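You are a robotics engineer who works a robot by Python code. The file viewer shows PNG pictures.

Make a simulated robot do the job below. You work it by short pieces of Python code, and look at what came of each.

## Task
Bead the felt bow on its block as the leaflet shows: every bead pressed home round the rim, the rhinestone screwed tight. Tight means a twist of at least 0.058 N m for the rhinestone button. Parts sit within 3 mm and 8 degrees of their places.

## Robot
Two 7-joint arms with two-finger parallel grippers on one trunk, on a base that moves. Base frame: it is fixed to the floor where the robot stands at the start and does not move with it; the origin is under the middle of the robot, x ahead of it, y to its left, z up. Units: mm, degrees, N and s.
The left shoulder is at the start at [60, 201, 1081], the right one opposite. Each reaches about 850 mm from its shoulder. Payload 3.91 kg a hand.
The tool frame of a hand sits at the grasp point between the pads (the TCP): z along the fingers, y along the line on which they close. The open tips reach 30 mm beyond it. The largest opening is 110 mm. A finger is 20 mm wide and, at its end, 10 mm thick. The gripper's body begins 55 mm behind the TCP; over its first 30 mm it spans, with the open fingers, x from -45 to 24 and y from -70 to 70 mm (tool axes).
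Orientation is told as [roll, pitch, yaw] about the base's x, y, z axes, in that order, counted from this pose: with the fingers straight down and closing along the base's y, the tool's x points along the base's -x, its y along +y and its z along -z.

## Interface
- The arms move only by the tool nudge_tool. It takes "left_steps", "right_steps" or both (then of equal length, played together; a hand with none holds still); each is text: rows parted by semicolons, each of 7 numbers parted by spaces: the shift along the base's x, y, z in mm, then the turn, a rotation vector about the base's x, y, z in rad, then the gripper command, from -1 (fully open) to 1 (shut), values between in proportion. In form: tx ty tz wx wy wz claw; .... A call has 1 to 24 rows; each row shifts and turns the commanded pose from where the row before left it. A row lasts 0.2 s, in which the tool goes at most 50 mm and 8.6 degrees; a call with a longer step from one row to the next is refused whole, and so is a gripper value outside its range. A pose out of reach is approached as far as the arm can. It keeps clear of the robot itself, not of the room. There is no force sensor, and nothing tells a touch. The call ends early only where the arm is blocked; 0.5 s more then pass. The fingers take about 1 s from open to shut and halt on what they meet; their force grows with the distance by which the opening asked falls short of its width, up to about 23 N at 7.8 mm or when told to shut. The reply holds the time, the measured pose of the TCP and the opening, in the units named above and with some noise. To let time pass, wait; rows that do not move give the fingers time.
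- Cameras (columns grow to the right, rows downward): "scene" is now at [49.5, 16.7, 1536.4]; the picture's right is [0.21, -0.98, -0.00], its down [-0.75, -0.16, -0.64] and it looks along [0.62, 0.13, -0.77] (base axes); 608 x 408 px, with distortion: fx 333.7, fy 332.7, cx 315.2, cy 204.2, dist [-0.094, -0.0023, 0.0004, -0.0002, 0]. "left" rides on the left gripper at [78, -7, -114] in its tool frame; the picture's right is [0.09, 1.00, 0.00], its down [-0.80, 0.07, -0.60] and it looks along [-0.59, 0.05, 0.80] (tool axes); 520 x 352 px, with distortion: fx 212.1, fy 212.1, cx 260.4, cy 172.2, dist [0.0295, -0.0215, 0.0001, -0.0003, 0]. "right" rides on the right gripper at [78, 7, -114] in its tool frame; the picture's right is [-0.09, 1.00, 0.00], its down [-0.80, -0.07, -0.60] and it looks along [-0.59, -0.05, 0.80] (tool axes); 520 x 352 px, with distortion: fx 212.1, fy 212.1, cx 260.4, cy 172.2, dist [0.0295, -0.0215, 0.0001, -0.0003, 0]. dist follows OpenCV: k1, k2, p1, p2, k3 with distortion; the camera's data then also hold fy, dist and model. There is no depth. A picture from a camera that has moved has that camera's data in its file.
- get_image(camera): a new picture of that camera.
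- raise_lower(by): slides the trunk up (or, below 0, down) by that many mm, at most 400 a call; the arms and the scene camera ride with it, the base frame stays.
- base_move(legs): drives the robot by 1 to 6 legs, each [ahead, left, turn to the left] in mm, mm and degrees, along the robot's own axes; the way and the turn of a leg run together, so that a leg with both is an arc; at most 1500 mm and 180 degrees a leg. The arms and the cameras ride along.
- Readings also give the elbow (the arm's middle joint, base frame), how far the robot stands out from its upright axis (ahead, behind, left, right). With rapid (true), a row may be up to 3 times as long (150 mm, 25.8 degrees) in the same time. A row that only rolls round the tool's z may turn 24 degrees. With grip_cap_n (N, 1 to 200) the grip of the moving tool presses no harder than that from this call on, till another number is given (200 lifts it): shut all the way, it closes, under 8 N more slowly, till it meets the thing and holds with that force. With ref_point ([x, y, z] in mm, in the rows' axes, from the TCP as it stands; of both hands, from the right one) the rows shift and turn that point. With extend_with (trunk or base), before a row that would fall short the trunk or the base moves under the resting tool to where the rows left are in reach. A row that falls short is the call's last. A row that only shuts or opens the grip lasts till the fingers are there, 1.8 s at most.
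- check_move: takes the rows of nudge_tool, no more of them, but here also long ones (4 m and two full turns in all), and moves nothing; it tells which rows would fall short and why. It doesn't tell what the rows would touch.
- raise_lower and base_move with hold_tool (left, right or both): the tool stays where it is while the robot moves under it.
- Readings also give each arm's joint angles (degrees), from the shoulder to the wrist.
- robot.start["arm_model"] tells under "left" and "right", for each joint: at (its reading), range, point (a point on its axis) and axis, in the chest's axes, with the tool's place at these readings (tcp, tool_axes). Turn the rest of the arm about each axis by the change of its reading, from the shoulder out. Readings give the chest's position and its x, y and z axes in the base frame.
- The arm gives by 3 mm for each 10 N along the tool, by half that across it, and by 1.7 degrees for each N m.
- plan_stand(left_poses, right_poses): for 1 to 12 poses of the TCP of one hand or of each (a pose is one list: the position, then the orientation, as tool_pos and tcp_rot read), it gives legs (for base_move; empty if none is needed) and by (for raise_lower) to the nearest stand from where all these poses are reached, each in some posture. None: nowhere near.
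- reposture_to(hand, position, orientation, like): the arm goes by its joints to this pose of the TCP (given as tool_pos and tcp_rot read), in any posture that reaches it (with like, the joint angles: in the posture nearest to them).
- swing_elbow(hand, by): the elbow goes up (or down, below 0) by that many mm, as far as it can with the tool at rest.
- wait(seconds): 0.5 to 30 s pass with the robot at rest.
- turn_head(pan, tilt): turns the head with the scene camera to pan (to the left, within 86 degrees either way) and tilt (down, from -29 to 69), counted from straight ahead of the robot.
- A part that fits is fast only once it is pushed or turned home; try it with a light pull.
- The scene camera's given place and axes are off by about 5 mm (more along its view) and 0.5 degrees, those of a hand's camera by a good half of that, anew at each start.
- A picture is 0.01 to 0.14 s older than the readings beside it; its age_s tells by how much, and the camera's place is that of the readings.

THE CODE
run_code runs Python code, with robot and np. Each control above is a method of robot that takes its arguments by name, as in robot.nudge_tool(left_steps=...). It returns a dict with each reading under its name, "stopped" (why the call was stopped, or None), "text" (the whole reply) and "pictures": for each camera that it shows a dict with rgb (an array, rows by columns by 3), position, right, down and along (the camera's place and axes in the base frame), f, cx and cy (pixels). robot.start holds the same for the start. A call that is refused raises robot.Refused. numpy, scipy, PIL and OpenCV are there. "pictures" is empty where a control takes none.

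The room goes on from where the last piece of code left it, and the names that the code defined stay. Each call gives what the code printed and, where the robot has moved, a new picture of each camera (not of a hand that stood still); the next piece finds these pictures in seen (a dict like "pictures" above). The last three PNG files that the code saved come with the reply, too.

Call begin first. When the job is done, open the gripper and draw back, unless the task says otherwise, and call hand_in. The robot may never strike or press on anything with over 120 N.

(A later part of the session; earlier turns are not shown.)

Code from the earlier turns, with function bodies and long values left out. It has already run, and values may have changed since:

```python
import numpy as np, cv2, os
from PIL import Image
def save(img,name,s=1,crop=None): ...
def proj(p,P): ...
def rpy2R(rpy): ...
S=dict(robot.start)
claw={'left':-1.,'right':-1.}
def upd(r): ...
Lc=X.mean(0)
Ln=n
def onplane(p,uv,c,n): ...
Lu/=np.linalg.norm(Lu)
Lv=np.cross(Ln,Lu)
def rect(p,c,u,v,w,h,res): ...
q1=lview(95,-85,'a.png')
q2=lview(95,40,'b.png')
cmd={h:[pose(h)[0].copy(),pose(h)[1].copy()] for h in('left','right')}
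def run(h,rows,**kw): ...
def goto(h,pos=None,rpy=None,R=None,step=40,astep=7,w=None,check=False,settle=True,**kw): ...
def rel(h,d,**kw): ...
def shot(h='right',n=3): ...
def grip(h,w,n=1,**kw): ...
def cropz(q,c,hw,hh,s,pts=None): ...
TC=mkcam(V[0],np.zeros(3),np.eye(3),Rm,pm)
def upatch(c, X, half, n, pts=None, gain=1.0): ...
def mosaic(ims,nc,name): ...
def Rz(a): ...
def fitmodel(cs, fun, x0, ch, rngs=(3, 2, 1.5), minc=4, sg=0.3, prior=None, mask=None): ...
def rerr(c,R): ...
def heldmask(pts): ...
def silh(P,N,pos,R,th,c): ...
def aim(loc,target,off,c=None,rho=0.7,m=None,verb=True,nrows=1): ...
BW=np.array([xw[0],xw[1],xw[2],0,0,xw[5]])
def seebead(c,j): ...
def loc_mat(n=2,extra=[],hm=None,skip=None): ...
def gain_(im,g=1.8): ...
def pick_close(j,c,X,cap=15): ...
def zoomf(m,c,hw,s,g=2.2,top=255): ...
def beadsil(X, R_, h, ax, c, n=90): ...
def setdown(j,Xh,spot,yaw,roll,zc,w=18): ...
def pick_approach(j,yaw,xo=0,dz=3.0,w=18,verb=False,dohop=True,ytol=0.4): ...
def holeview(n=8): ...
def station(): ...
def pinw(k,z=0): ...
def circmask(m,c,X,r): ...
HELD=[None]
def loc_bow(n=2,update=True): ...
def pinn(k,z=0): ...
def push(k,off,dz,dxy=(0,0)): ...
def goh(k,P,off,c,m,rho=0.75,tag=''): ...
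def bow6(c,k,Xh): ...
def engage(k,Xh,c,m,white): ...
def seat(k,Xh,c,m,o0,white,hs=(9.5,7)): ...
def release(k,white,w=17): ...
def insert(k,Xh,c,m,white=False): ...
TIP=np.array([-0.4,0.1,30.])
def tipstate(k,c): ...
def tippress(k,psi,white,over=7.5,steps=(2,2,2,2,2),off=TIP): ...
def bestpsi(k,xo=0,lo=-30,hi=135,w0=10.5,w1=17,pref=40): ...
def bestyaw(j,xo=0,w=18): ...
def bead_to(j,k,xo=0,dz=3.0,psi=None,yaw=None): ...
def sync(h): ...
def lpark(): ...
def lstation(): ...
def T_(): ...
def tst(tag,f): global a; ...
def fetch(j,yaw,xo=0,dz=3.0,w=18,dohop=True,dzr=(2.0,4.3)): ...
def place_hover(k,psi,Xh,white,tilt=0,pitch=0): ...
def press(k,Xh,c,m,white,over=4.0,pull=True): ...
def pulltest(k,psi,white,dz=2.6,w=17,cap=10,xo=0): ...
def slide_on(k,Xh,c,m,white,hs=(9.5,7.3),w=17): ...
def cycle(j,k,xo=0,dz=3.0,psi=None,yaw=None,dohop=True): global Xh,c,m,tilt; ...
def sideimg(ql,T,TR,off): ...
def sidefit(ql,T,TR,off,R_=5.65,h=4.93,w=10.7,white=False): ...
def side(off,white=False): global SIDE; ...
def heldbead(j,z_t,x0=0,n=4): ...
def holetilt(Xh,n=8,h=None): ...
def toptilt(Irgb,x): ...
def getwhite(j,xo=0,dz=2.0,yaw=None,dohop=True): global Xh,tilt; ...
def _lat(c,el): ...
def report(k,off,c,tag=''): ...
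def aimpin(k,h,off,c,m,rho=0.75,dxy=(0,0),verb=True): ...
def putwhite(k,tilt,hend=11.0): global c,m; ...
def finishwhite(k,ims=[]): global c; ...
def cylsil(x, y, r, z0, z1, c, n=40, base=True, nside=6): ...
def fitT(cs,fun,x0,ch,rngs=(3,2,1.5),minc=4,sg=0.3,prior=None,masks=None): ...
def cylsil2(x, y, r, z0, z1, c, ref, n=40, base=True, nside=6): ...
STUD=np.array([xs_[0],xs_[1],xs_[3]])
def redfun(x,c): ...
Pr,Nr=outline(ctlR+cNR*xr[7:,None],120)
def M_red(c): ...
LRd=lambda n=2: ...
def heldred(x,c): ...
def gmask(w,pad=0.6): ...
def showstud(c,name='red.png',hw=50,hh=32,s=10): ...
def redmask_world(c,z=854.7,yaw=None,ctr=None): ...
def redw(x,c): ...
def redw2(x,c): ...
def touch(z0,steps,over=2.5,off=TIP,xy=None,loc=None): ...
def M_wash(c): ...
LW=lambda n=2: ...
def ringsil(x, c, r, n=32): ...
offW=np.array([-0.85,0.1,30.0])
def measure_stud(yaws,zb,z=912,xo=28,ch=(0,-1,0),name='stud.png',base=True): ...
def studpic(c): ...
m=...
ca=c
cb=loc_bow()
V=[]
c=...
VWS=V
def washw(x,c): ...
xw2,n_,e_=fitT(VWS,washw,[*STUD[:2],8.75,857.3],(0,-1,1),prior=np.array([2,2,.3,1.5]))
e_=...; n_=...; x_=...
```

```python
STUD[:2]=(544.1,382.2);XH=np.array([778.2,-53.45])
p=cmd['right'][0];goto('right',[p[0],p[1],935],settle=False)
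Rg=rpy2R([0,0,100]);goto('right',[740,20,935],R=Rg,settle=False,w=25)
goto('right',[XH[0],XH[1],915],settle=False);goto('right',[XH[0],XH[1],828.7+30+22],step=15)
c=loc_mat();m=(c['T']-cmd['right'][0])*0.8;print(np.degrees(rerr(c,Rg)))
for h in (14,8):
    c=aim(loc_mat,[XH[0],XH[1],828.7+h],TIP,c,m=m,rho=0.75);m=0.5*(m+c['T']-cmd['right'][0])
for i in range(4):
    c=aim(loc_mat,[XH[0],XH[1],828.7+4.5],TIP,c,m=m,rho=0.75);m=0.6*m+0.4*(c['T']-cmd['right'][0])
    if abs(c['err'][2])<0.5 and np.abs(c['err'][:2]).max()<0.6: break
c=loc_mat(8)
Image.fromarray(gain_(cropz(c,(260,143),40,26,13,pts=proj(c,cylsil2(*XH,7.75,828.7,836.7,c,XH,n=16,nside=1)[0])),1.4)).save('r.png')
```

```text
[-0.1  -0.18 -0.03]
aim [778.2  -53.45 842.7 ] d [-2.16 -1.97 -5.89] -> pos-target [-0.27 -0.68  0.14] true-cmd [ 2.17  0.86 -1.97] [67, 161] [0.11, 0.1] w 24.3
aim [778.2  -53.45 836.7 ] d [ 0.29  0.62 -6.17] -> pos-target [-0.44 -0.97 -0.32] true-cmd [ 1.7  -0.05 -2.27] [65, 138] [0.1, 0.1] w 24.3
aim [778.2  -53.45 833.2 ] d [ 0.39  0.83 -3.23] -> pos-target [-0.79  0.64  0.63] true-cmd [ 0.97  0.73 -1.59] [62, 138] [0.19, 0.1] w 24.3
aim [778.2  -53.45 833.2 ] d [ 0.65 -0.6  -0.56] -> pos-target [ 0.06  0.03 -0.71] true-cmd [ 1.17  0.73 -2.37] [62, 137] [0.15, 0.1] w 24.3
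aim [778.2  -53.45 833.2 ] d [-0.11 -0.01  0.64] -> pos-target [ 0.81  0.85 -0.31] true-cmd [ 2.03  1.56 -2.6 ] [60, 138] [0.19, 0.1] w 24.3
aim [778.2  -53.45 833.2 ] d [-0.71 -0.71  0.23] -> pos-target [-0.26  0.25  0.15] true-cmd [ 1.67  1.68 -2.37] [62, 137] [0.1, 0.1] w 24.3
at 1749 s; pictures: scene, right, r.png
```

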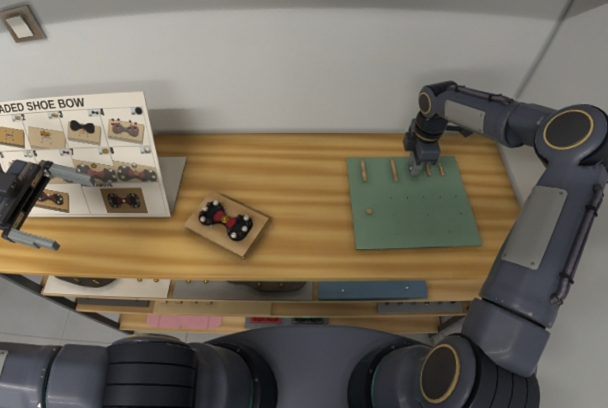

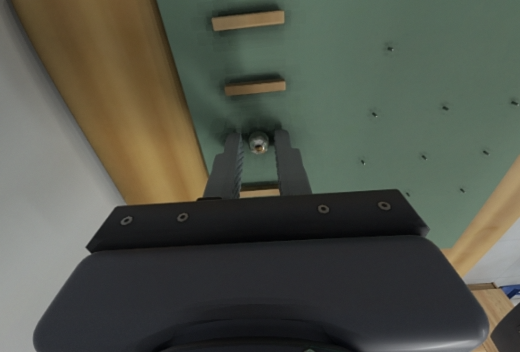

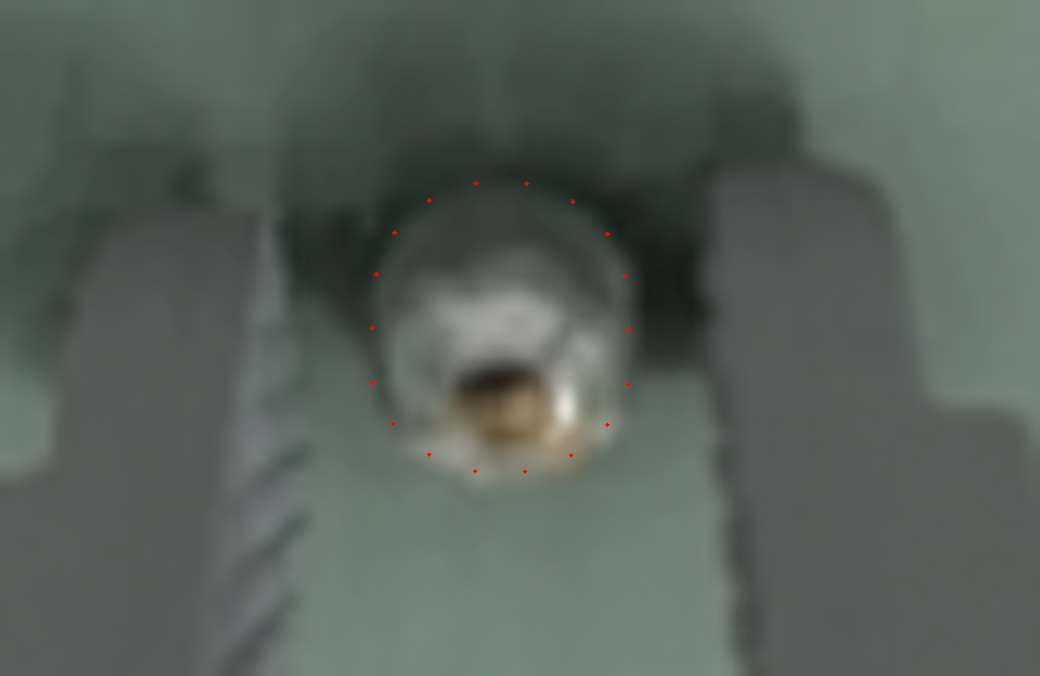

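```python
print('w',grip('right',0,grip_cap_n=3));upd(robot.wait(seconds=1));print(S['right_width'])
print('w',grip('right',0,grip_cap_n=12))
c=loc_mat(4);z0=(c['T']+c['TR']@TIP)[2];o0=(c['T']-cmd['right'][0]);print(z0-828.7,o0,m)
out=[]
for s in (1.2,1.2,1.2,1.0,1.0,1.0,1.0,1.0,1.0,1.0):
    run('right',[[0,0,-s,0,0,0,claw['right']]]);upd(robot.wait(seconds=0.7));c=loc_mat(3)
    z=(c['T']+c['TR']@TIP)[2];f=(c['T']-cmd['right'][0])[2]-m[2];out.append((f,z-828.7,c['w']))
    if z<z0-1.6: break
print(np.array(out).T)
ca=c
```

```text
w 15.2
15.2
w 15.0
4.5869518480192255 [ 1.9   0.99 -2.44] [ 1.65  1.28 -2.32]
[[ 0.57  1.69  2.82  3.36  3.98  3.89]
 [ 4.07  3.99  3.92  3.46  3.08  1.99]
 [15.   15.   15.   15.   15.   15.  ]]
at 1761 s; pictures: scene, right
```

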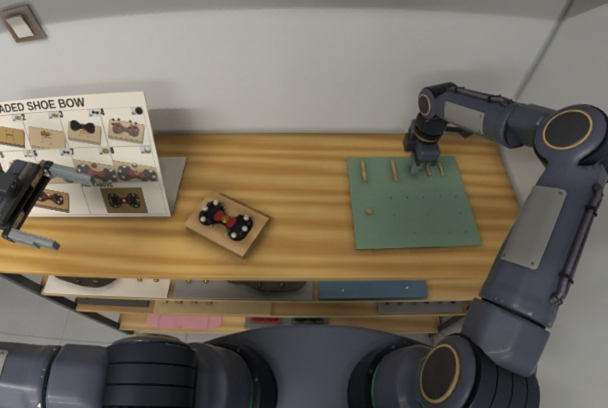

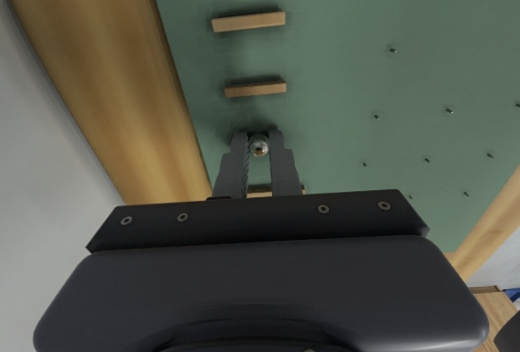

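```python
run('right',[[0,0,3.0,0,0,0,claw['right']]]);upd(robot.wait(seconds=0.5));c=loc_mat(6)
print('unloaded: f',(c['T']-cmd['right'][0])[2]-m[2],'tip h',(c['T']+c['TR']@TIP)[2]-828.7,'button in tool',c['TR'].T@(np.r_[XH,828.7]-c['T']));cg=c
rel('right',[0,0,20],step=5);rel('right',[0,0,55],step=15)
qa=shot(n=8)
goto('right',[680,200,940],rpy=[0,0,100],step=25)
qb=shot(n=8)
left_on_mat=[]
TCR=dict(TC)
def tcyl(x,c,n=32,nside=3):
    # cylinder in tool frame: x,y,r,z top,z bottom (tool z grows downward)
    v=np.array(c['position']);a0=np.arctan2(v[1],v[0]);th=(np.arange(n)+.5)/n*2*np.pi-np.pi/2;near=np.cos(th)>0
    N=np.c_[np.cos(th+a0),np.sin(th+a0),np.zeros(n)];P=np.array([x[0],x[1],0])+x[2]*N;P[:,2]=np.where(near,x[4],x[3]);T=np.cross([0,0,1.],N)
    return P,N,T,near
P,N,T,near=tcyl([-0.4,0.1,7.6,24,32],TC)
mosaic([gain_(cropz(q,(260,143),30,20,16,pts=proj(TC,P[::2])),1.4) for q in (qa,qb)],1,'r.png')
```

```text
unloaded: f 0.9230721206330093 tip h 2.0242750486465866 button in tool [-0.66  0.22 32.02]
at 1769 s; pictures: scene, right, r.png
```

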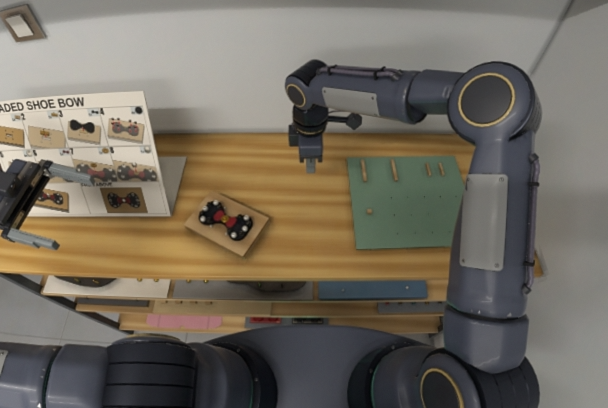

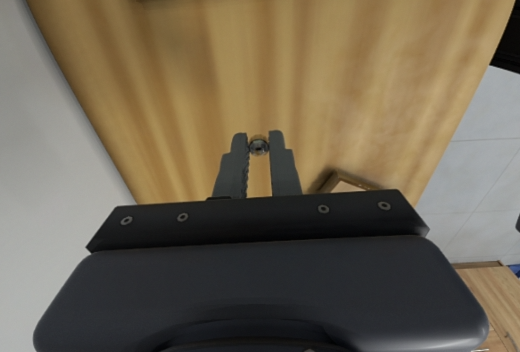

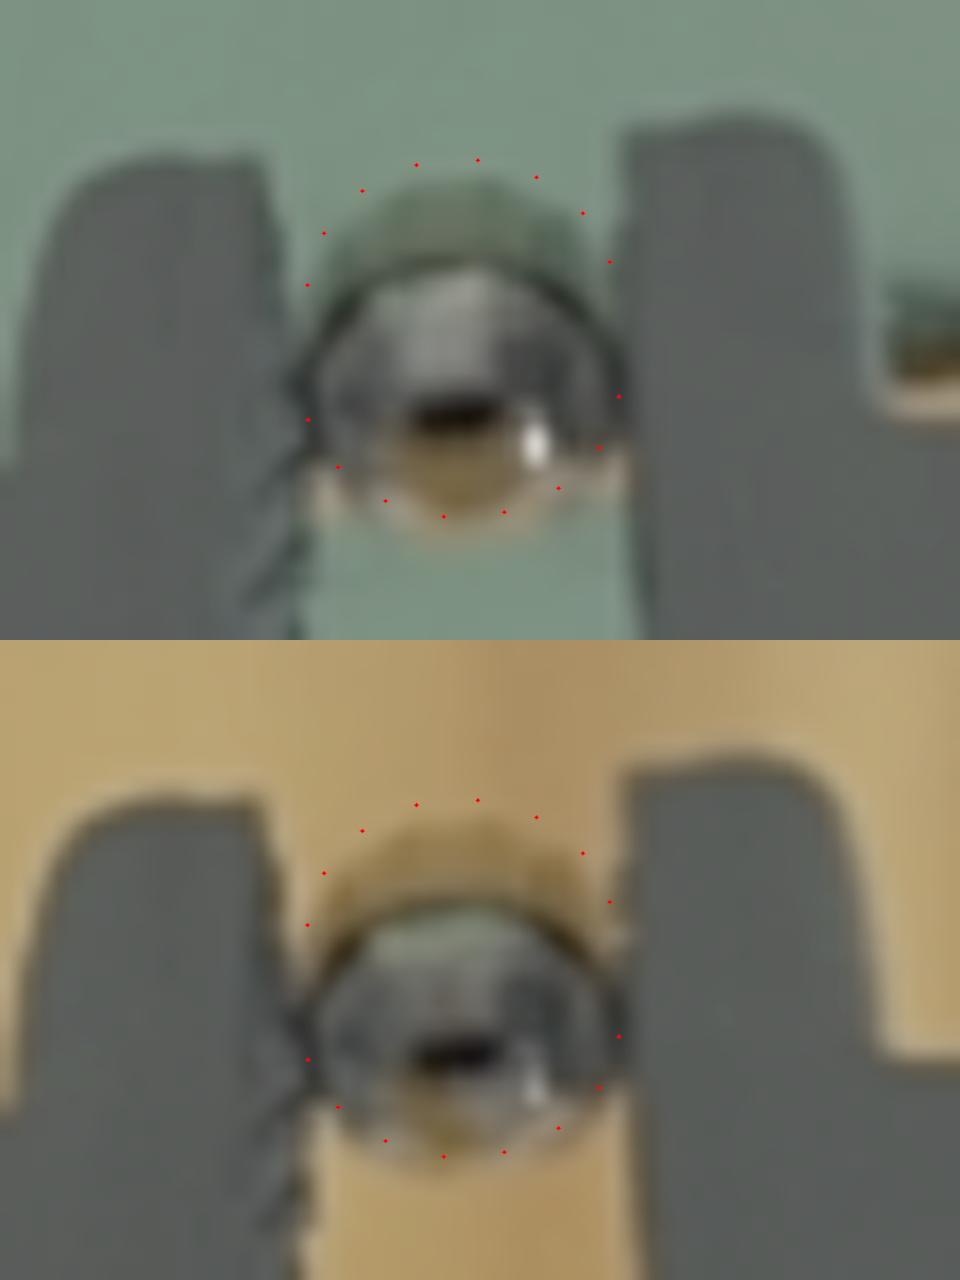

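```python
offH2=np.array([-1.1,0.1,32.0]);HELD[0]=(np.array([-1.1,0.1,26.5]),10.5);QREF=qb
print([ (j['range']) for j in robot.start['arm_model']['right']['joints']] if 'joints' in robot.start['arm_model']['right'] else robot.start['arm_model']['right'])
def yawof(R): return np.degrees(np.arctan2(-R[1,0],-R[0,0]))
def cyaw():
    y=yawof(cmd['right'][1]);return y+360 if y<-120 else y
def turn_rows(dyaw,dpos=np.zeros(3),off=None,amax=7.5):
    off=offH2 if off is None else off
    n=max(1,int(np.ceil(abs(dyaw)/amax)));R=cmd['right'][1].copy();rows=[];dR=Rz(dyaw/n)
    for i in range(n):
        R2=dR@R;d=np.array(dpos,float)/n-(R2-R)@off;R=R2;rows.append(list(d)+[0,0,np.radians(dyaw/n),claw['right']])
    return rows
def turn(dyaw,dpos=np.zeros(3),off=None,amax=7.5,**kw):
    run('right',turn_rows(dyaw,dpos,off,amax),**kw);upd(robot.wait(seconds=0.5))
goto('right',[STUD[0],STUD[1],935],rpy=[0,0,135],step=25,settle=False)
goto('right',[STUD[0],STUD[1],935],rpy=[0,0,170]);goto('right',[STUD[0]-1,STUD[1]-2,904],step=12)
DRY=[]
def logdry():
    c=loc_bow();o=c['T']+c['TR']@offH2-cmd['right'][0]-cmd['right'][1]@offH2;DRY.append([cyaw(),*o,*np.degrees(rerr(c,cmd['right'][1]))]);return c
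c=logdry()
for i in range(8): turn(-30);c=logdry()
for i in range(8): turn(30);c=logdry()
print(np.array(DRY));print(S['text'],BW)
```

```text
{'at': [-11.65, 15.72, 5.97, 101.98, -22.09, 70.08, 26.52], 'range': [[-129.0, 129.0], [-84.0, 118.0], [-147.0, 147.0], [2.0, 152.0], [-164.0, 164.0], [-115.0, 115.0], [-172.0, 172.0]], 'point': [[58.6, -146.3, -150.9], [58.4, -201.5, 0.3], [85.2, -229.8, 93.9], [147.7, -295.8, 312.4], [231.7, -253.9, 278.5], [410.4, -164.8, 206.6], [410.5, -164.8, 136.6]], 'axis': [[0.0014, 0.343, -0.9393], [-0.2024, 0.92, 0.3356], [0.264, -0.2788, 0.9234], [-0.2995, 0.8863, 0.3532], [0.8421, 0.4196, -0.339], [-0.4462, 0.8949, -0.0007], [0.0019, 0.0002, -1.0]], 'slides': [False, False, False, False, False, False, False], 'tcp': [410.8, -164.8, 1.6], 'tool_axes': [[-1.0, 0.0003, -0.0019], [0.0003, 1.0, 0.0002], [0.0019, 0.0002, -1.0]]}
[[170.     1.45   2.45  -1.03  -0.02  -0.16  -0.06]
 [140.     1.61   2.25  -1.16   0.17   0.2    0.06]
 [110.     0.59   2.52  -2.34  -0.    -0.03  -0.02]
 [ 80.     0.94   2.88  -0.71   0.18  -0.14   0.11]
 [ 50.     1.21   2.12  -2.71   0.16  -0.15   0.08]
 [ 20.     0.5    2.27  -0.82   0.21  -0.06  -0.11]
 [-10.     0.12   1.62  -1.24   0.08  -0.12  -0.18]
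 [-40.     0.51   1.55  -2.43   0.28  -0.12  -0.15]
 [-70.     1.17   1.91  -1.27   0.19  -0.01   0.21]
 [-40.     0.31   2.07  -1.58   0.11  -0.13  -0.09]
 [-10.     2.4    1.98  -1.51  -0.01  -0.19   0.18]
 [ 20.     1.59   0.88  -1.17   0.01   0.01  -0.04]
 [ 50.     1.     1.41  -1.04   0.26  -0.17   0.02]
 [ 80.     1.46   1.63  -0.77   0.08  -0.01   0.09]
 [110.     1.19   1.5   -1.72  -0.01  -0.33   0.19]
 [140.    -1.26   1.37  -1.84   0.01   0.01   0.29]
 [170.    -0.11   1.93  -1.02   0.09  -0.16   0.22]]
taken [544.12 383.11 851.68   0.     0.   -19.07]
at 1802 s; pictures: scene, right
```

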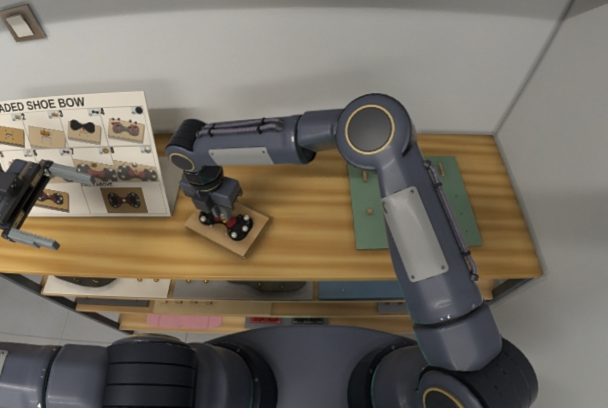

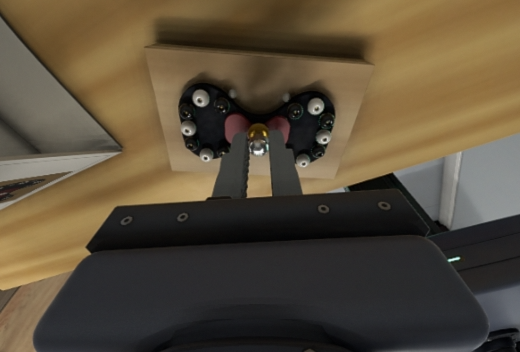

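```python
Rp=rpy2R([0,0,170])
goto('right',np.array([STUD[0]-1,STUD[1]-2,904])-Rp@np.array([20,0,0]),step=12)
V=[loc_bow(n=6) for _ in range(3)];print([(c['n'],c['res'],c['d'][:3]) for c in V],BW)
mk_=[gmask(15.2)|heldmask(tcyl([-1.1,0.1,9,21,33],TC)[0])]*3
x_,n_,e_=fitT(V,lambda x,c:washw([x[0],x[1],x[2],857.69],c),[*STUD[:2],8.75],(0,-1,1),prior=np.array([2,2,.3]),masks=mk_);print('washer',x_,n_,e_,'earlier',xw2)
W170=x_[:2].copy();c=V[-1]
mosaic([upatch(c,[*W170,859],12,480,gain=1.4,pts=np.r_[washw([*x_,857.69],c)[0],[[W170[0]-0.13,W170[1]+0.54,z] for z in (859,864)]]),upatch(c,[*W170,859],12,480,gain=1.4)]+[upatch(k,[*xw2[:2],859],12,480,gain=1.4,pts=[[xw2[0]-0.13,xw2[1]+0.54,z] for z in (859,864)]) for k in VWS],3,'stud.png')
```

```text
[([114, 150], [0.1, 0.2], array([-0.84,  0.55,  0.7 ])), ([115, 151], [0.1, 0.19], array([-0.83,  0.55,  0.7 ])), ([115, 147], [0.1, 0.19], array([-0.83,  0.56,  0.69]))] [544.47 383.04 851.68   0.     0.   -19.16]
washer [543.68 382.08   8.74] 102 0.18 earlier [544.2  381.76   8.75 857.69]
at 1803 s; pictures: scene, right, stud.png
```

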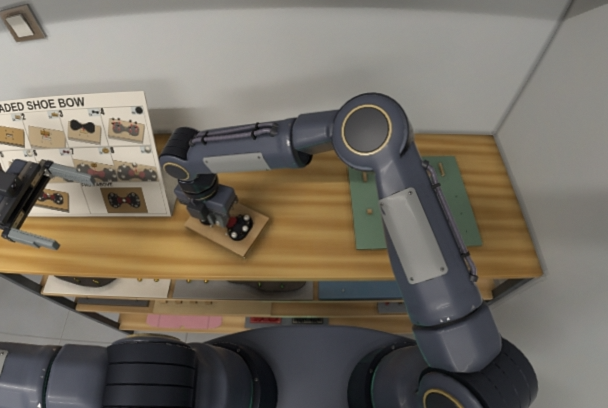

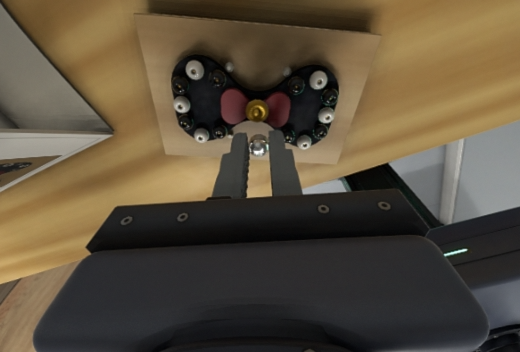

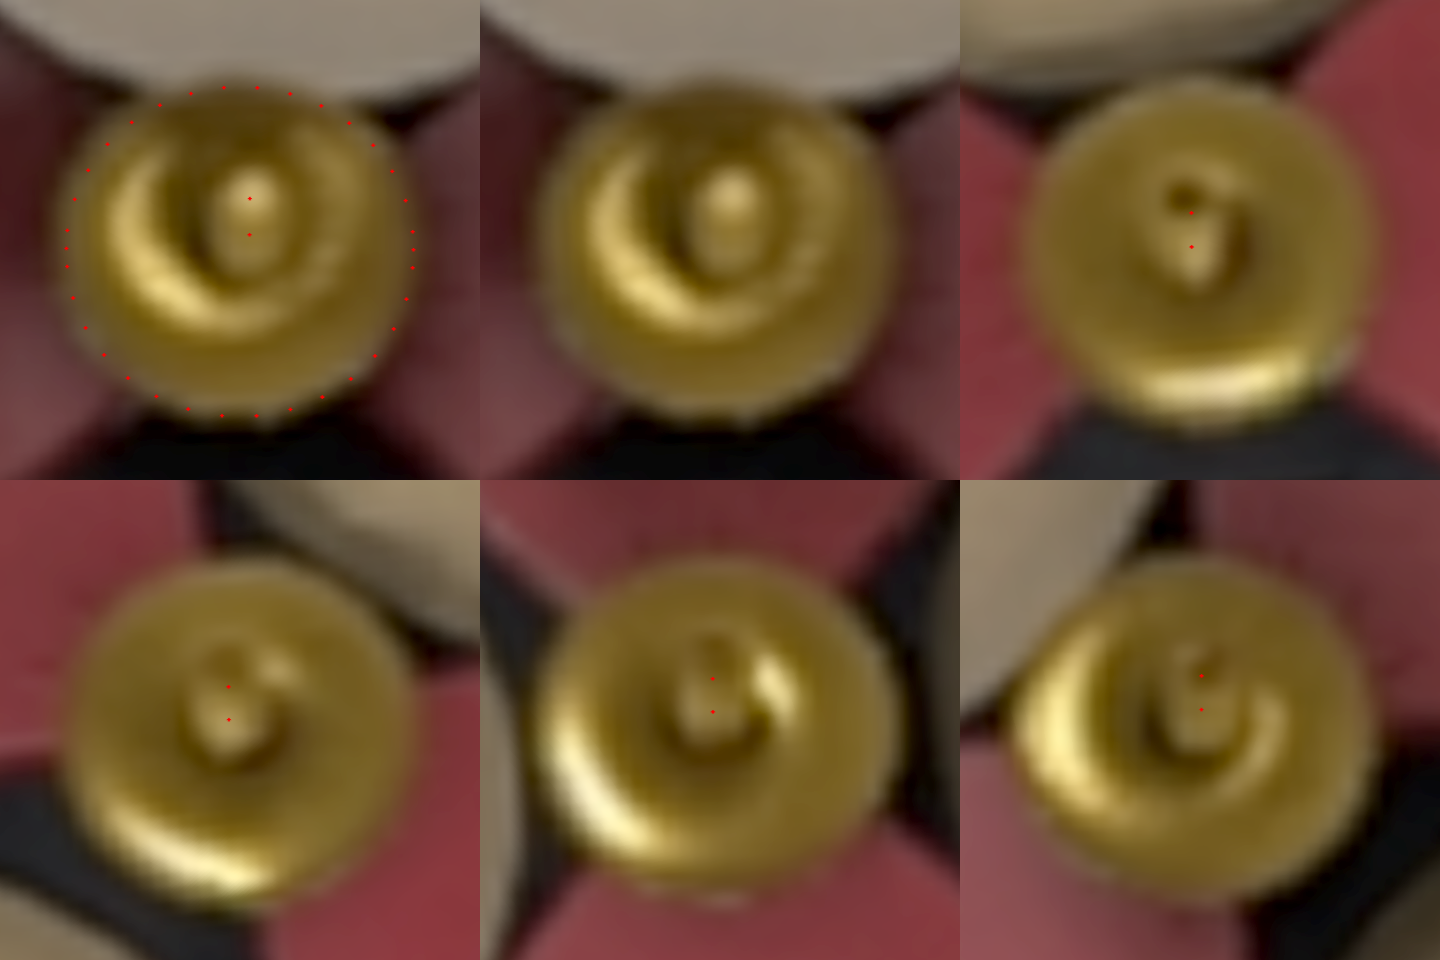

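```python
SO=np.array([-1.0,-0.45])
def studxy(): return BW[:2]+SO
def hstate(c,off=None):
    off=offH2 if off is None else off
    X=c['T']+c['TR']@off;c['X']=X;c['lat2']=X[:2]-(c['BW'][:2]+SO);c['o']=X-cmd['right'][0]-cmd['right'][1]@off;return c
goto('right',np.array([STUD[0]-1,STUD[1]-2,904])-Rp@np.array([offH2[0],0,0]),step=10)
c=loc_bow();c=loc_bow();m=np.array([0.9,1.9,-1.4]);m=0.5*(m+c['T']-cmd['right'][0])
for i in range(10):
    c=hstate(aim(loc_bow,[*studxy(),867.8],offH2,c,m=m,rho=0.75,verb=False));m=0.7*m+0.3*(c['T']-cmd['right'][0]);print(c['X'],c['lat2'],c['o'],BW[[0,1,5]])
    if np.linalg.norm(c['lat2'])<0.35: break
print('m',m);ca=c
for i in range(5):
    d=-0.6*c['lat2'] if np.linalg.norm(c['lat2'])>0.3 else np.zeros(2)
    run('right',[[d[0],d[1],-1.3,0,0,0,claw['right']]]);upd(robot.wait(seconds=0.5));c=hstate(loc_bow());f=c['o'][2]-m[2]
    print('z %.2f f %.2f'%(c['X'][2],f),c['lat2'],c['o'],BW[[0,1,5]],c['w'])
    if f>1.2: break
def hpic(c): return gain_(cropz(c,(260,140),40,22,12),1.4)
mosaic([hpic(ca),hpic(c)],1,'r.png')
```

```text
[544.47 382.4  868.73] [-0.01  0.25] [ 2.62  2.29 -1.2 ] [545.48 382.59 -19.19]
m [ 2.16  2.13 -1.63]
z 866.81 f -0.18 [0.86 0.36] [ 3.52  2.39 -1.81] [545.51 382.59 -19.19] 15.0
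z 865.83 f 0.13 [-0.27  0.12] [ 2.96  2.44 -1.49] [545.57 382.65 -19.22] 15.0
z 865.02 f 0.63 [-0.26  0.09] [ 2.92  2.37 -1.  ] [545.51 382.62 -19.19] 15.0
z 862.66 f -0.43 [ 0.82 -0.29] [ 2.88  2.23 -2.06] [544.39 382.86 -18.98] 15.0
z 862.70 f 0.91 [0.66 0.  ] [ 3.03  2.07 -0.72] [544.21 382.58 -18.88] 15.0
at 1810 s; pictures: scene, right, r.png
```

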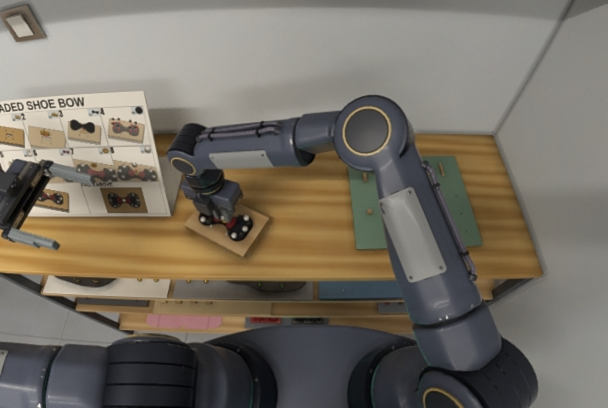

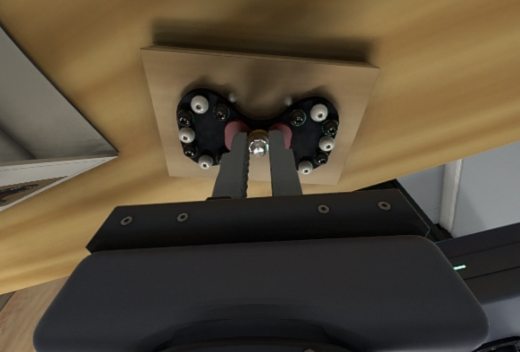

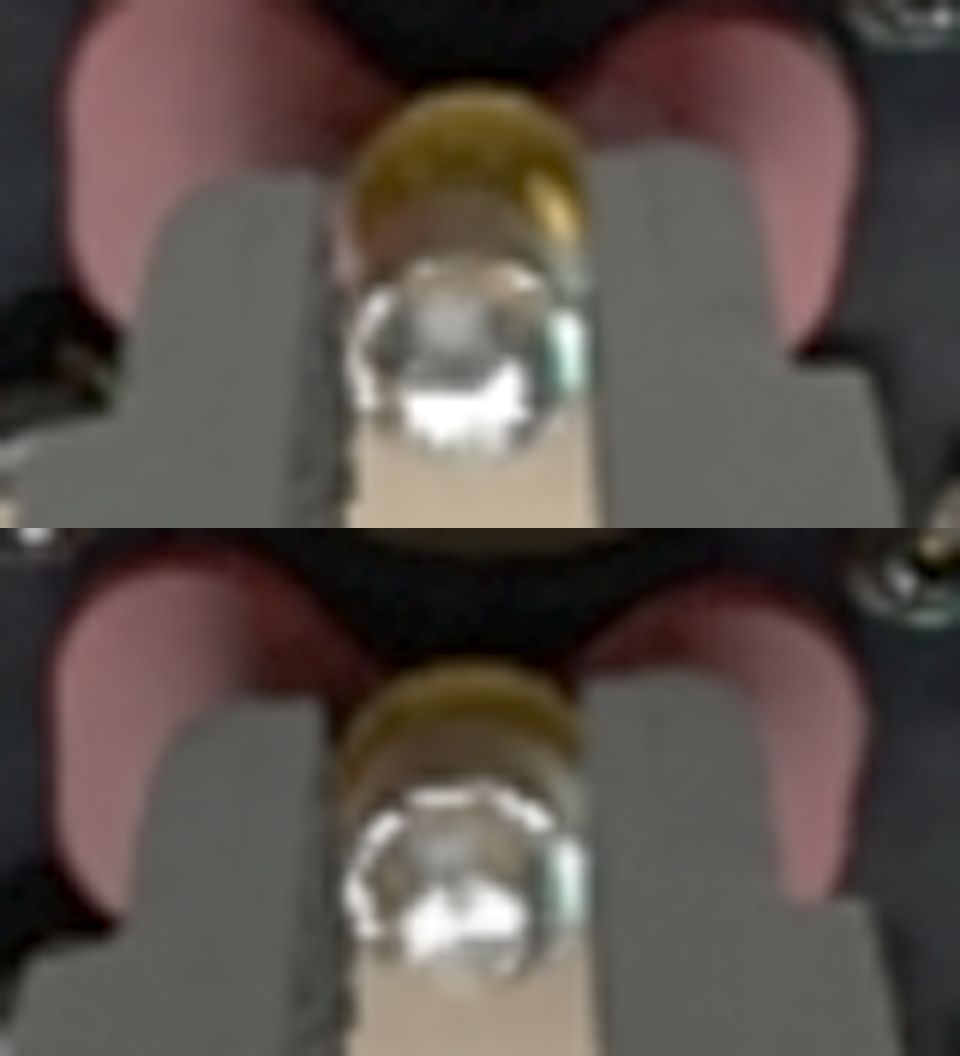

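```python
CEN=np.array([544.5,382.4]);SLOG=[]
def redyaw(c):
    mk=gmask(c['w']).astype(np.uint8);circmask(mk,c,np.r_[studxy(),859],11);circmask(mk,c,np.r_[studxy(),867],10)
    try:
        x,n,e=fitmodel([c],lambda x,cc:silh(Pr+Nr*0.15,Nr,np.r_[x[:2],856.2],Rz(x[2]),1.5,cc),np.array([*RED[:3]]),(-1,0.7,0.3),minc=4,mask=mk.astype(bool),prior=np.array([1,1,5.]))
    except Exception: return np.nan,0
    if n>25: RED[:]=x
    return x[2],n
RED=np.array([545.2,382.8,-19.4])
def sstep(c,dyaw,f0=0.7,g=0.5,pitch=1.0,mz=-1.45,amax=7.5):
    d=np.zeros(3)
    if cyaw()<145:
        e=CEN-c['X'][:2];d[:2]=np.clip(g*e,-0.7,0.7)
    d[2]=np.clip(0.6*((c['o'][2]-mz)-f0),-1.2,1.2)+dyaw/360*pitch
    turn(dyaw,d,amax=amax);c=hstate(loc_bow());ry,n=redyaw(c)
    SLOG.append([cyaw(),*c['X'],*c['o'],*c['BW'][[0,1,5]],ry,np.degrees(rerr(c,cmd['right'][1]))[2],c['w']])
    print('yaw %4.0f z %.2f f %.2f'%(cyaw(),c['X'][2],c['o'][2]-mz),'xy',c['X'][:2],'o',c['o'][:2],'bow',c['BW'][[0,1,5]],'red %.1f(%d)'%(ry,n),'lag %.2f'%SLOG[-1][-2],'w',c['w'],c['res'])
    return c
grip('right',0,grip_cap_n=8)
c=hstate(loc_bow());print(c['X'],c['o']);ims=[hpic(c)]
for i in range(8):
    c=sstep(c,-30);ims.append(hpic(c))
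mosaic([cv2.resize(k[:,200:760],None,fx=0.7,fy=0.7) for k in ims],3,'r.png')
```

```text
[543.55 382.16 862.77] [ 2.7   2.1  -0.65]
yaw  140 z 862.84 f 0.90 xy [543.4  382.17] o [2.56 2.11] bow [543.93 382.45 -18.81] red -18.4(51) lag -0.17 w 15.1 [0.15, 0.17]
yaw  110 z 862.34 f 0.36 xy [543.25 382.27] o [1.85 2.09] bow [543.67 382.79 -18.92] red -18.8(48) lag -0.10 w 15.1 [0.11, 0.2]
yaw   80 z 862.22 f 0.52 xy [543.21 382.14] o [1.2  1.89] bow [543.92 382.91 -18.8 ] red -18.8(54) lag -0.01 w 15.1 [0.09, 0.11]
yaw   50 z 861.71 f 0.20 xy [543.26 382.17] o [0.6 1.8] bow [544.11 382.77 -18.95] red -18.9(53) lag -0.15 w 15.1 [0.1, 0.11]
yaw   20 z 861.63 f 0.51 xy [544.21 381.95] o [0.94 1.46] bow [544.46 382.54 -18.87] red -18.8(49) lag -0.09 w 15.1 [0.09, 0.17]
yaw  -10 z 861.52 f 0.60 xy [544.01 382.27] o [0.58 1.56] bow [544.13 382.77 -18.72] red -18.9(57) lag 0.21 w 15.1 [0.1, 0.18]
yaw  -40 z 861.51 f 0.72 xy [543.79 382.59] o [0.12 1.81] bow [544.04 383.04 -18.39] red -18.4(49) lag -0.02 w 15.1 [0.09, 0.1]
yaw  -70 z 861.36 f 0.64 xy [544.03 383.04] o [0.01 2.35] bow [544.28 383.33 -18.31] red -18.6(51) lag 0.05 w 15.1 [0.1, 0.1]
at 1825 s; pictures: scene, right, r.png
```

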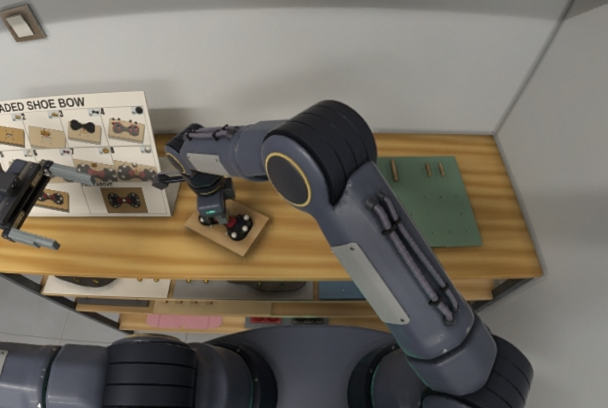

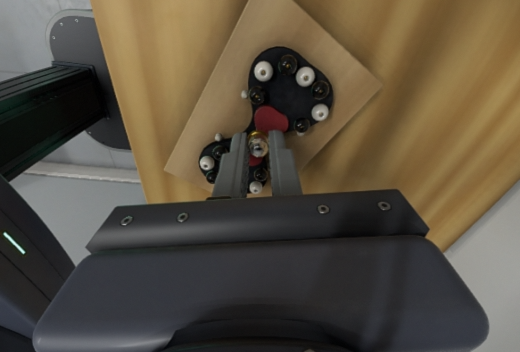

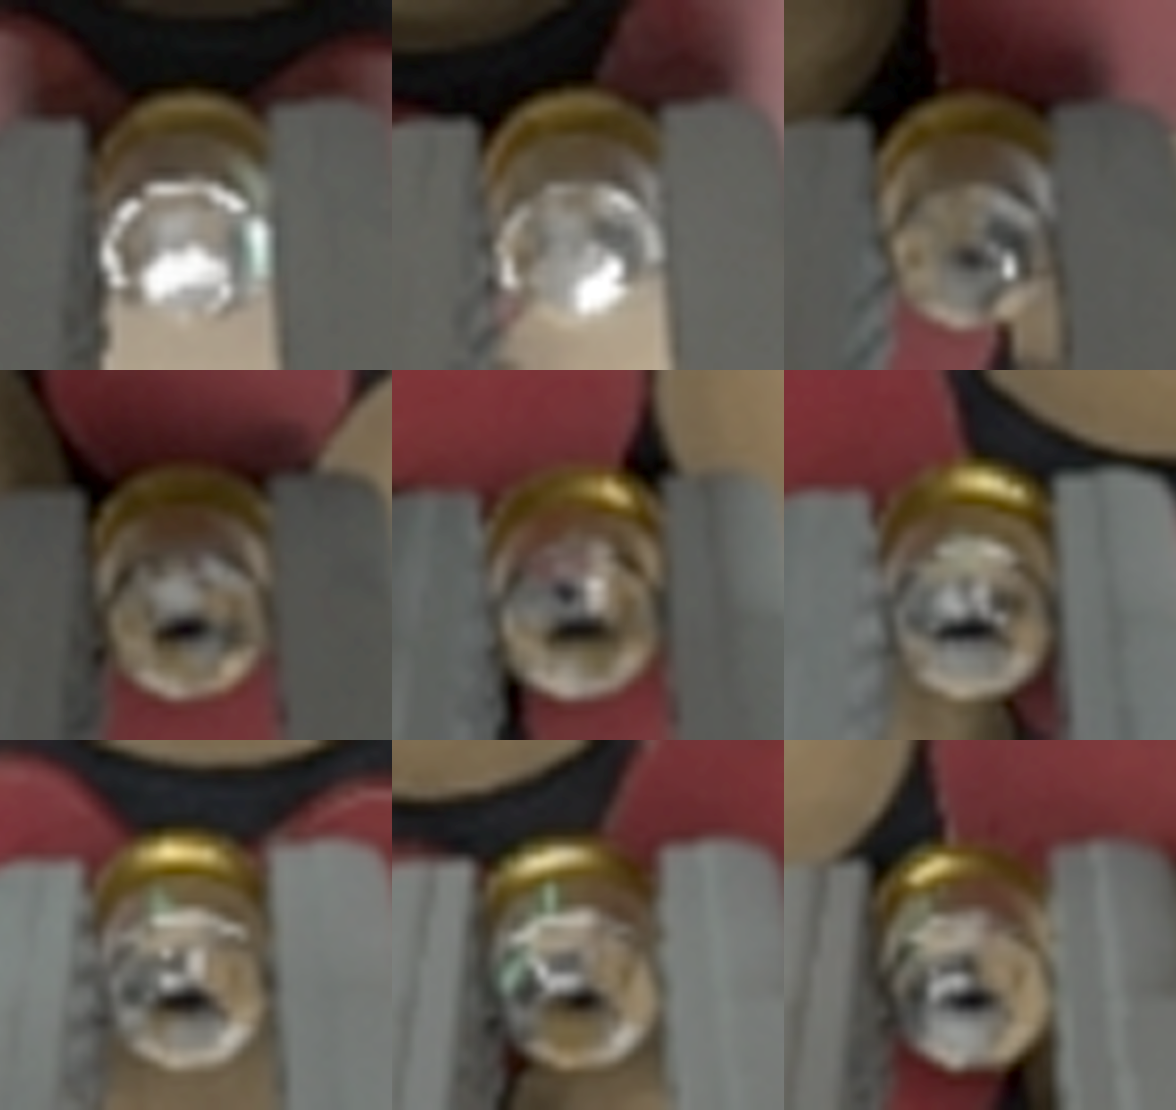

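```python
SO=c['X'][:2]-c['BW'][:2];print(SO);ZB=c['X'][2]
run('right',[[0,0,0.7,0,0,0,claw['right']]]);grip('right',24)
offA=np.array([-0.4,0.1,32.2]);HELD[0]=(np.array([-0.4,0.1,26.5]),11.5)
VB2=[];c=hstate(loc_bow(n=4),offA);VB2.append(c);print(c['X'],c['o'],BW[[0,1,5]])
for i in range(4):
    d=np.r_[-0.7*c['lat2'],0.7*(ZB+0.3-c['X'][2])];turn(60,d,off=offA,amax=8);c=hstate(loc_bow(n=4),offA);VB2.append(c);print(cyaw(),c['X'],c['lat2'],c['o'],BW[[0,1,5]])
mosaic([upatch(k,[*(k['BW'][:2]+SO),865],16,400,gain=1.4,pts=cylsil2(*(k['BW'][:2]+SO),7.6,ZB,ZB+7.5,k,STUD[:2],n=16,nside=1)[0]) for k in VB2],3,'r.png')
```

```text
[-0.24 -0.29]
[544.7  383.79 861.53] [ 0.92  2.44 -1.13] [544.53 383.41 -18.07]
-10.000000000000018 [543.78 383.8  861.61] [-0.47  0.69] [ 0.28  2.92 -1.14] [544.49 383.39 -18.08]
49.99999999999998 [545.18 381.99 861.45] [ 0.94 -1.17] [ 1.36  1.6  -1.34] [544.48 383.45 -18.15]
109.99999999999997 [543.8  382.98 862.9 ] [-0.26 -0.13] [ 0.63  1.78 -0.04] [544.3 383.4 -18.1]
169.99999999999997 [545.12 383.36 860.43] [0.64 0.46] [ 1.77  2.07 -1.64] [544.72 383.19 -18.09]
at 1836 s; pictures: scene, right, r.png
```

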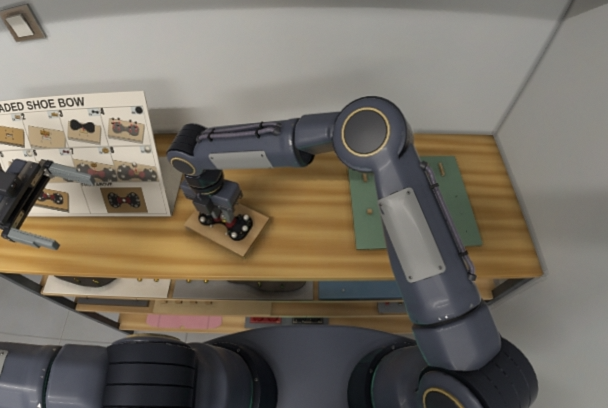

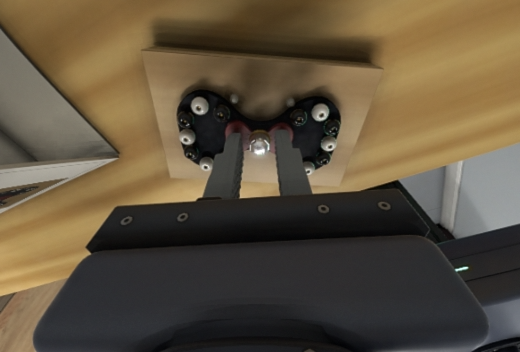

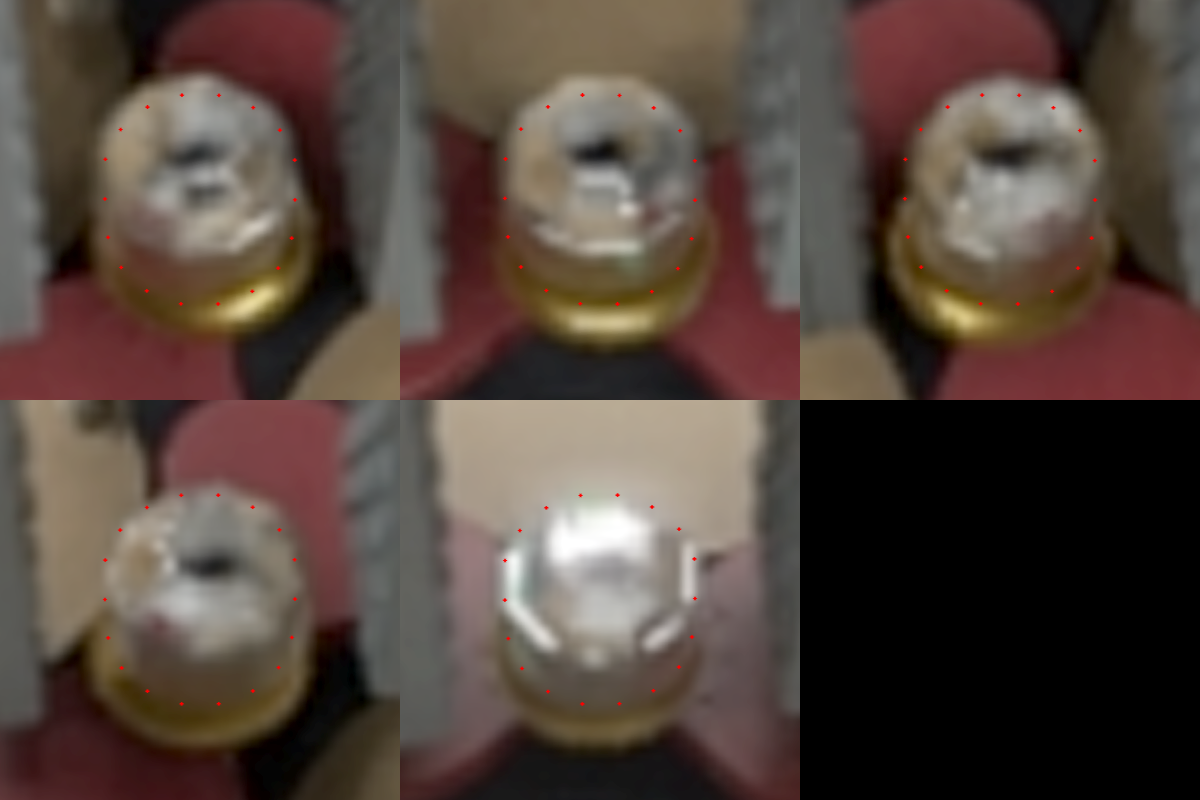

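```python
def regrip(c,ZB,cap=8,tol=0.5):
    global offH2
    m=np.array([1.2,2.0,-1.3]);m=0.5*(m+c['T']-cmd['right'][0])
    for i in range(8):
        if np.linalg.norm(c['lat2'])<tol and abs(c['X'][2]-ZB)<0.7: break
        c=hstate(aim(loc_bow,[*studxy(),ZB],offA,c,m=m,rho=0.75,verb=False),offA);m=0.7*m+0.3*(c['T']-cmd['right'][0])
    print('before grip',c['X'],c['lat2'],c['o'])
    grip('right',0,grip_cap_n=3);upd(robot.wait(seconds=0.5));grip('right',0,grip_cap_n=cap)
    c=loc_bow(n=4);X=np.r_[c['BW'][:2]+SO,ZB];o=c['TR'].T@(X-c['T']);offH2=np.array([o[0],0.1,o[2]]);c=hstate(c)
    print('gripped',c['w'],'axis in tool',o,c['X'],c['o']);return c
c=regrip(c,ZB);ims=[hpic(c)];mz=0.5*(c['o'][2]-1.4)
for i in range(8):
    c=sstep(c,-30,f0=0.5,pitch=2.0,mz=mz);ims.append(hpic(c))
mosaic([cv2.resize(k[:,200:760],None,fx=0.7,fy=0.7) for k in ims],3,'r.png')
```

```text
before grip [544.74 383.11 861.08] [0.2  0.19] [ 1.76  2.66 -1.38]
gripped 15.1 axis in tool [-0.35  0.12 32.42] [544.23 382.85 861.36] [ 1.2   2.41 -0.88]
yaw  140 z 861.23 f 0.44 xy [544.69 382.13] o [1.66 1.69] bow [544.49 382.02 -18.32] red -18.0(50) lag -0.13 w 15.1 [0.1, 0.2]
yaw  110 z 860.85 f 0.26 xy [544.36 382.65] o [1.42 2.08] bow [544.01 382.25 -18.38] red -18.0(50) lag 0.11 w 15.1 [0.1, 0.11]
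yaw   80 z 860.80 f 0.52 xy [544.09 383.03] o [1.08 2.59] bow [543.75 382.56 -18.66] red -18.7(58) lag 0.23 w 15.1 [0.09, 0.1]
yaw   50 z 860.68 f 0.55 xy [544.02 382.54] o [0.81 2.41] bow [543.94 382.49 -19.02] red -18.9(54) lag 0.09 w 15.1 [0.1, 0.1]
yaw   20 z 860.46 f 0.48 xy [544.49 382.34] o [1.04 2.28] bow [543.97 382.39 -18.91] red -18.4(51) lag 0.13 w 15.1 [0.1, 0.13]
yaw  -10 z 860.28 f 0.48 xy [544.63 382.6 ] o [1.18 2.51] bow [544.07 382.95 -18.79] red -18.8(60) lag -0.11 w 15.2 [0.1, 0.11]
yaw  -40 z 860.00 f 0.37 xy [544.4 383. ] o [1.01 3.01] bow [544.16 383.55 -18.42] red -18.4(51) lag 0.05 w 15.0 [0.1, 0.1]
yaw  -70 z 859.89 f 0.51 xy [544.46 382.48] o [1.02 2.79] bow [544.29 383.43 -18.42] red -18.5(51) lag -0.15 w 15.0 [0.09, 0.11]
at 1856 s; pictures: scene, right, r.png
```

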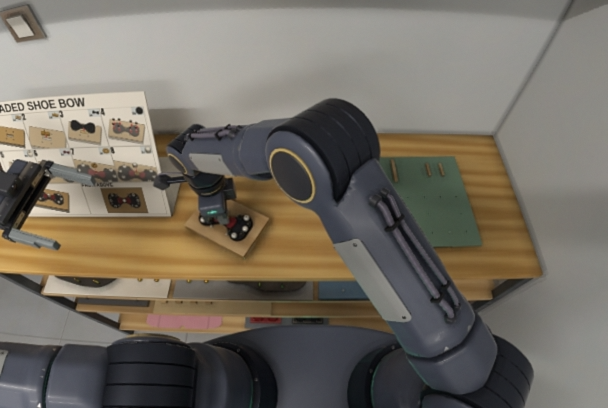

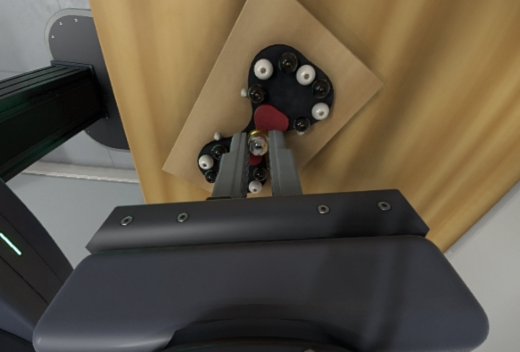

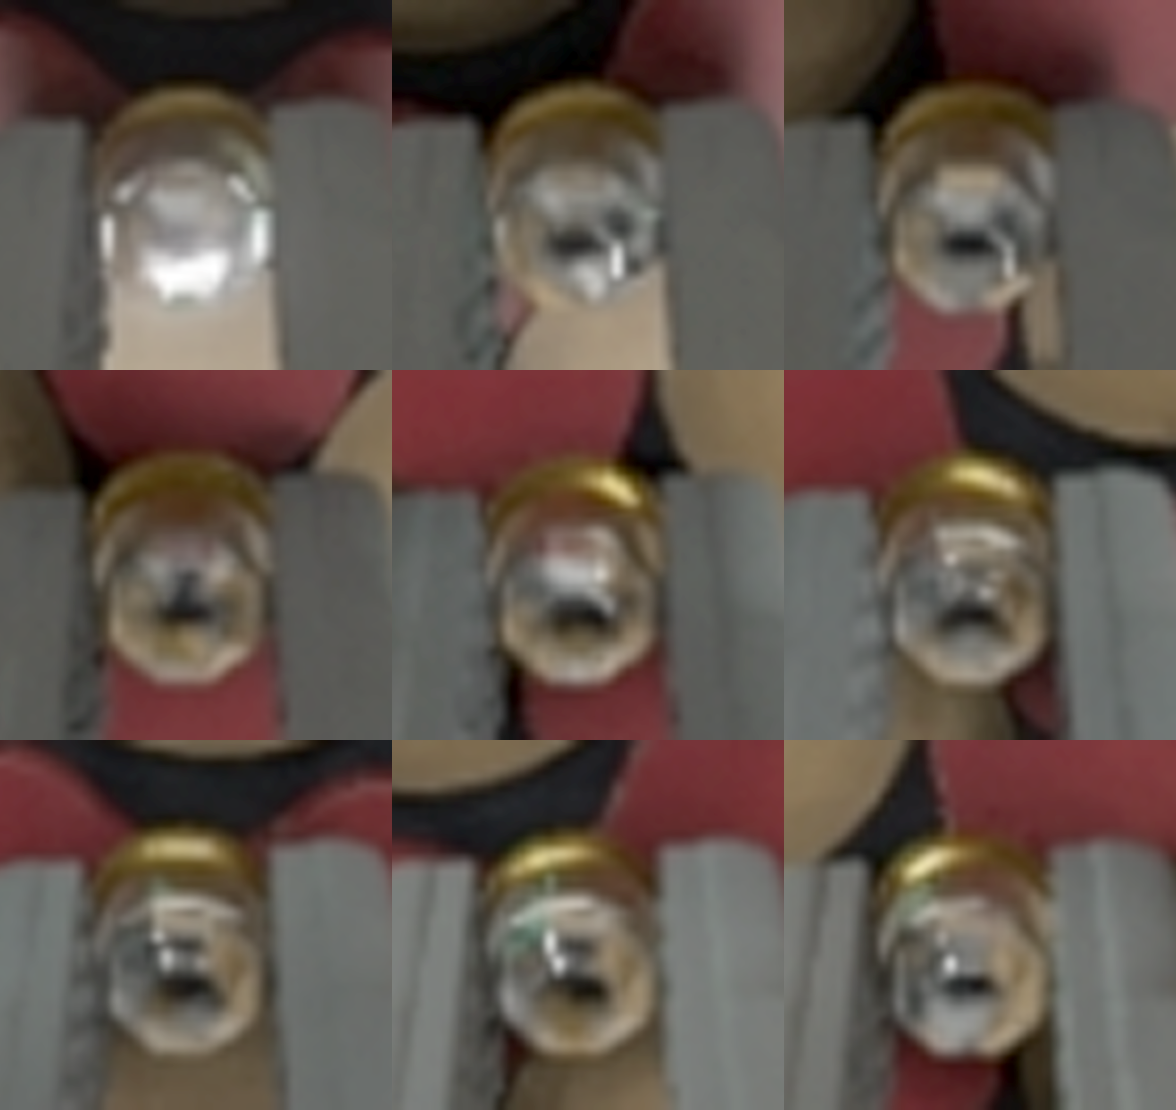

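```python
def windback(c,ZB,to=170):
    global SO
    SO=0.5*(SO+c['X'][:2]-c['BW'][:2])
    run('right',[[0,0,0.5,0,0,0,claw['right']]]);grip('right',24)
    c=hstate(loc_bow(n=4),offA);V=[c];tot=to-cyaw();n=max(1,int(np.ceil(tot/60-1e-6)))
    for i in range(n):
        d=np.r_[-0.7*c['lat2'],0.7*(ZB+0.4-c['X'][2])];turn(tot/n,d,off=offA,amax=8);c=hstate(loc_bow(n=4),offA);V.append(c)
    return c,V
ZB=c['X'][2]
c,VB3=windback(c,ZB);print(SO)
c=regrip(c,ZB);ST3=[c];mz=0.5*(c['o'][2]-1.4)
for i in range(12):
    c=sstep(c,-20,f0=0.4,pitch=2.0,mz=mz,amax=5);ST3.append(c)
    if abs(RED[2]-c['BW'][5])>2.5: print('red turning');break
    if len(ST3)>5 and ST3[-4]['X'][2]-c['X'][2]<0.02 and c['X'][2]<859.4: print('no more sinking');break
mosaic([cv2.resize(hpic(k)[60:,260:680],None,fx=0.75,fy=0.75) for k in ST3],5,'r.png')
```

```text
[-0.04 -0.62]
before grip [544.82 383.05 859.91] [0.21 0.42] [ 1.57  2.58 -0.77]
gripped 15.4 axis in tool [-0.4   0.36 32.65] [544.56 382.67 859.89] [ 1.31  2.2  -0.34]
yaw  150 z 859.87 f 0.55 xy [544.48 382.39] o [1.23 1.91] bow [544.44 382.71 -18.66] red -19.3(58) lag 0.12 w 15.4 [0.11, 0.2]
yaw  130 z 859.17 f -0.13 xy [542.73 382.83] o [-0.52  2.36] bow [543.12 382.95 -18.66] red -18.6(50) lag 0.22 w 15.2 [0.11, 0.32]
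yaw  110 z 859.41 f 0.54 xy [543.53 382.72] o [-0.42  2.46] bow [543.75 382.79 -18.67] red -18.6(49) lag 0.24 w 15.2 [0.1, 0.11]
yaw   90 z 859.34 f 0.50 xy [544.03 382.83] o [-0.41  2.73] bow [544.02 382.87 -18.73] red -18.7(54) lag 0.12 w 15.2 [0.1, 0.1]
yaw   70 z 859.23 f 0.44 xy [544.56 382.36] o [-0.12  2.48] bow [544.23 382.58 -19.15] red -19.1(56) lag 0.10 w 15.2 [0.09, 0.1]
no more sinking
at 1882 s; pictures: scene, right, r.png
```

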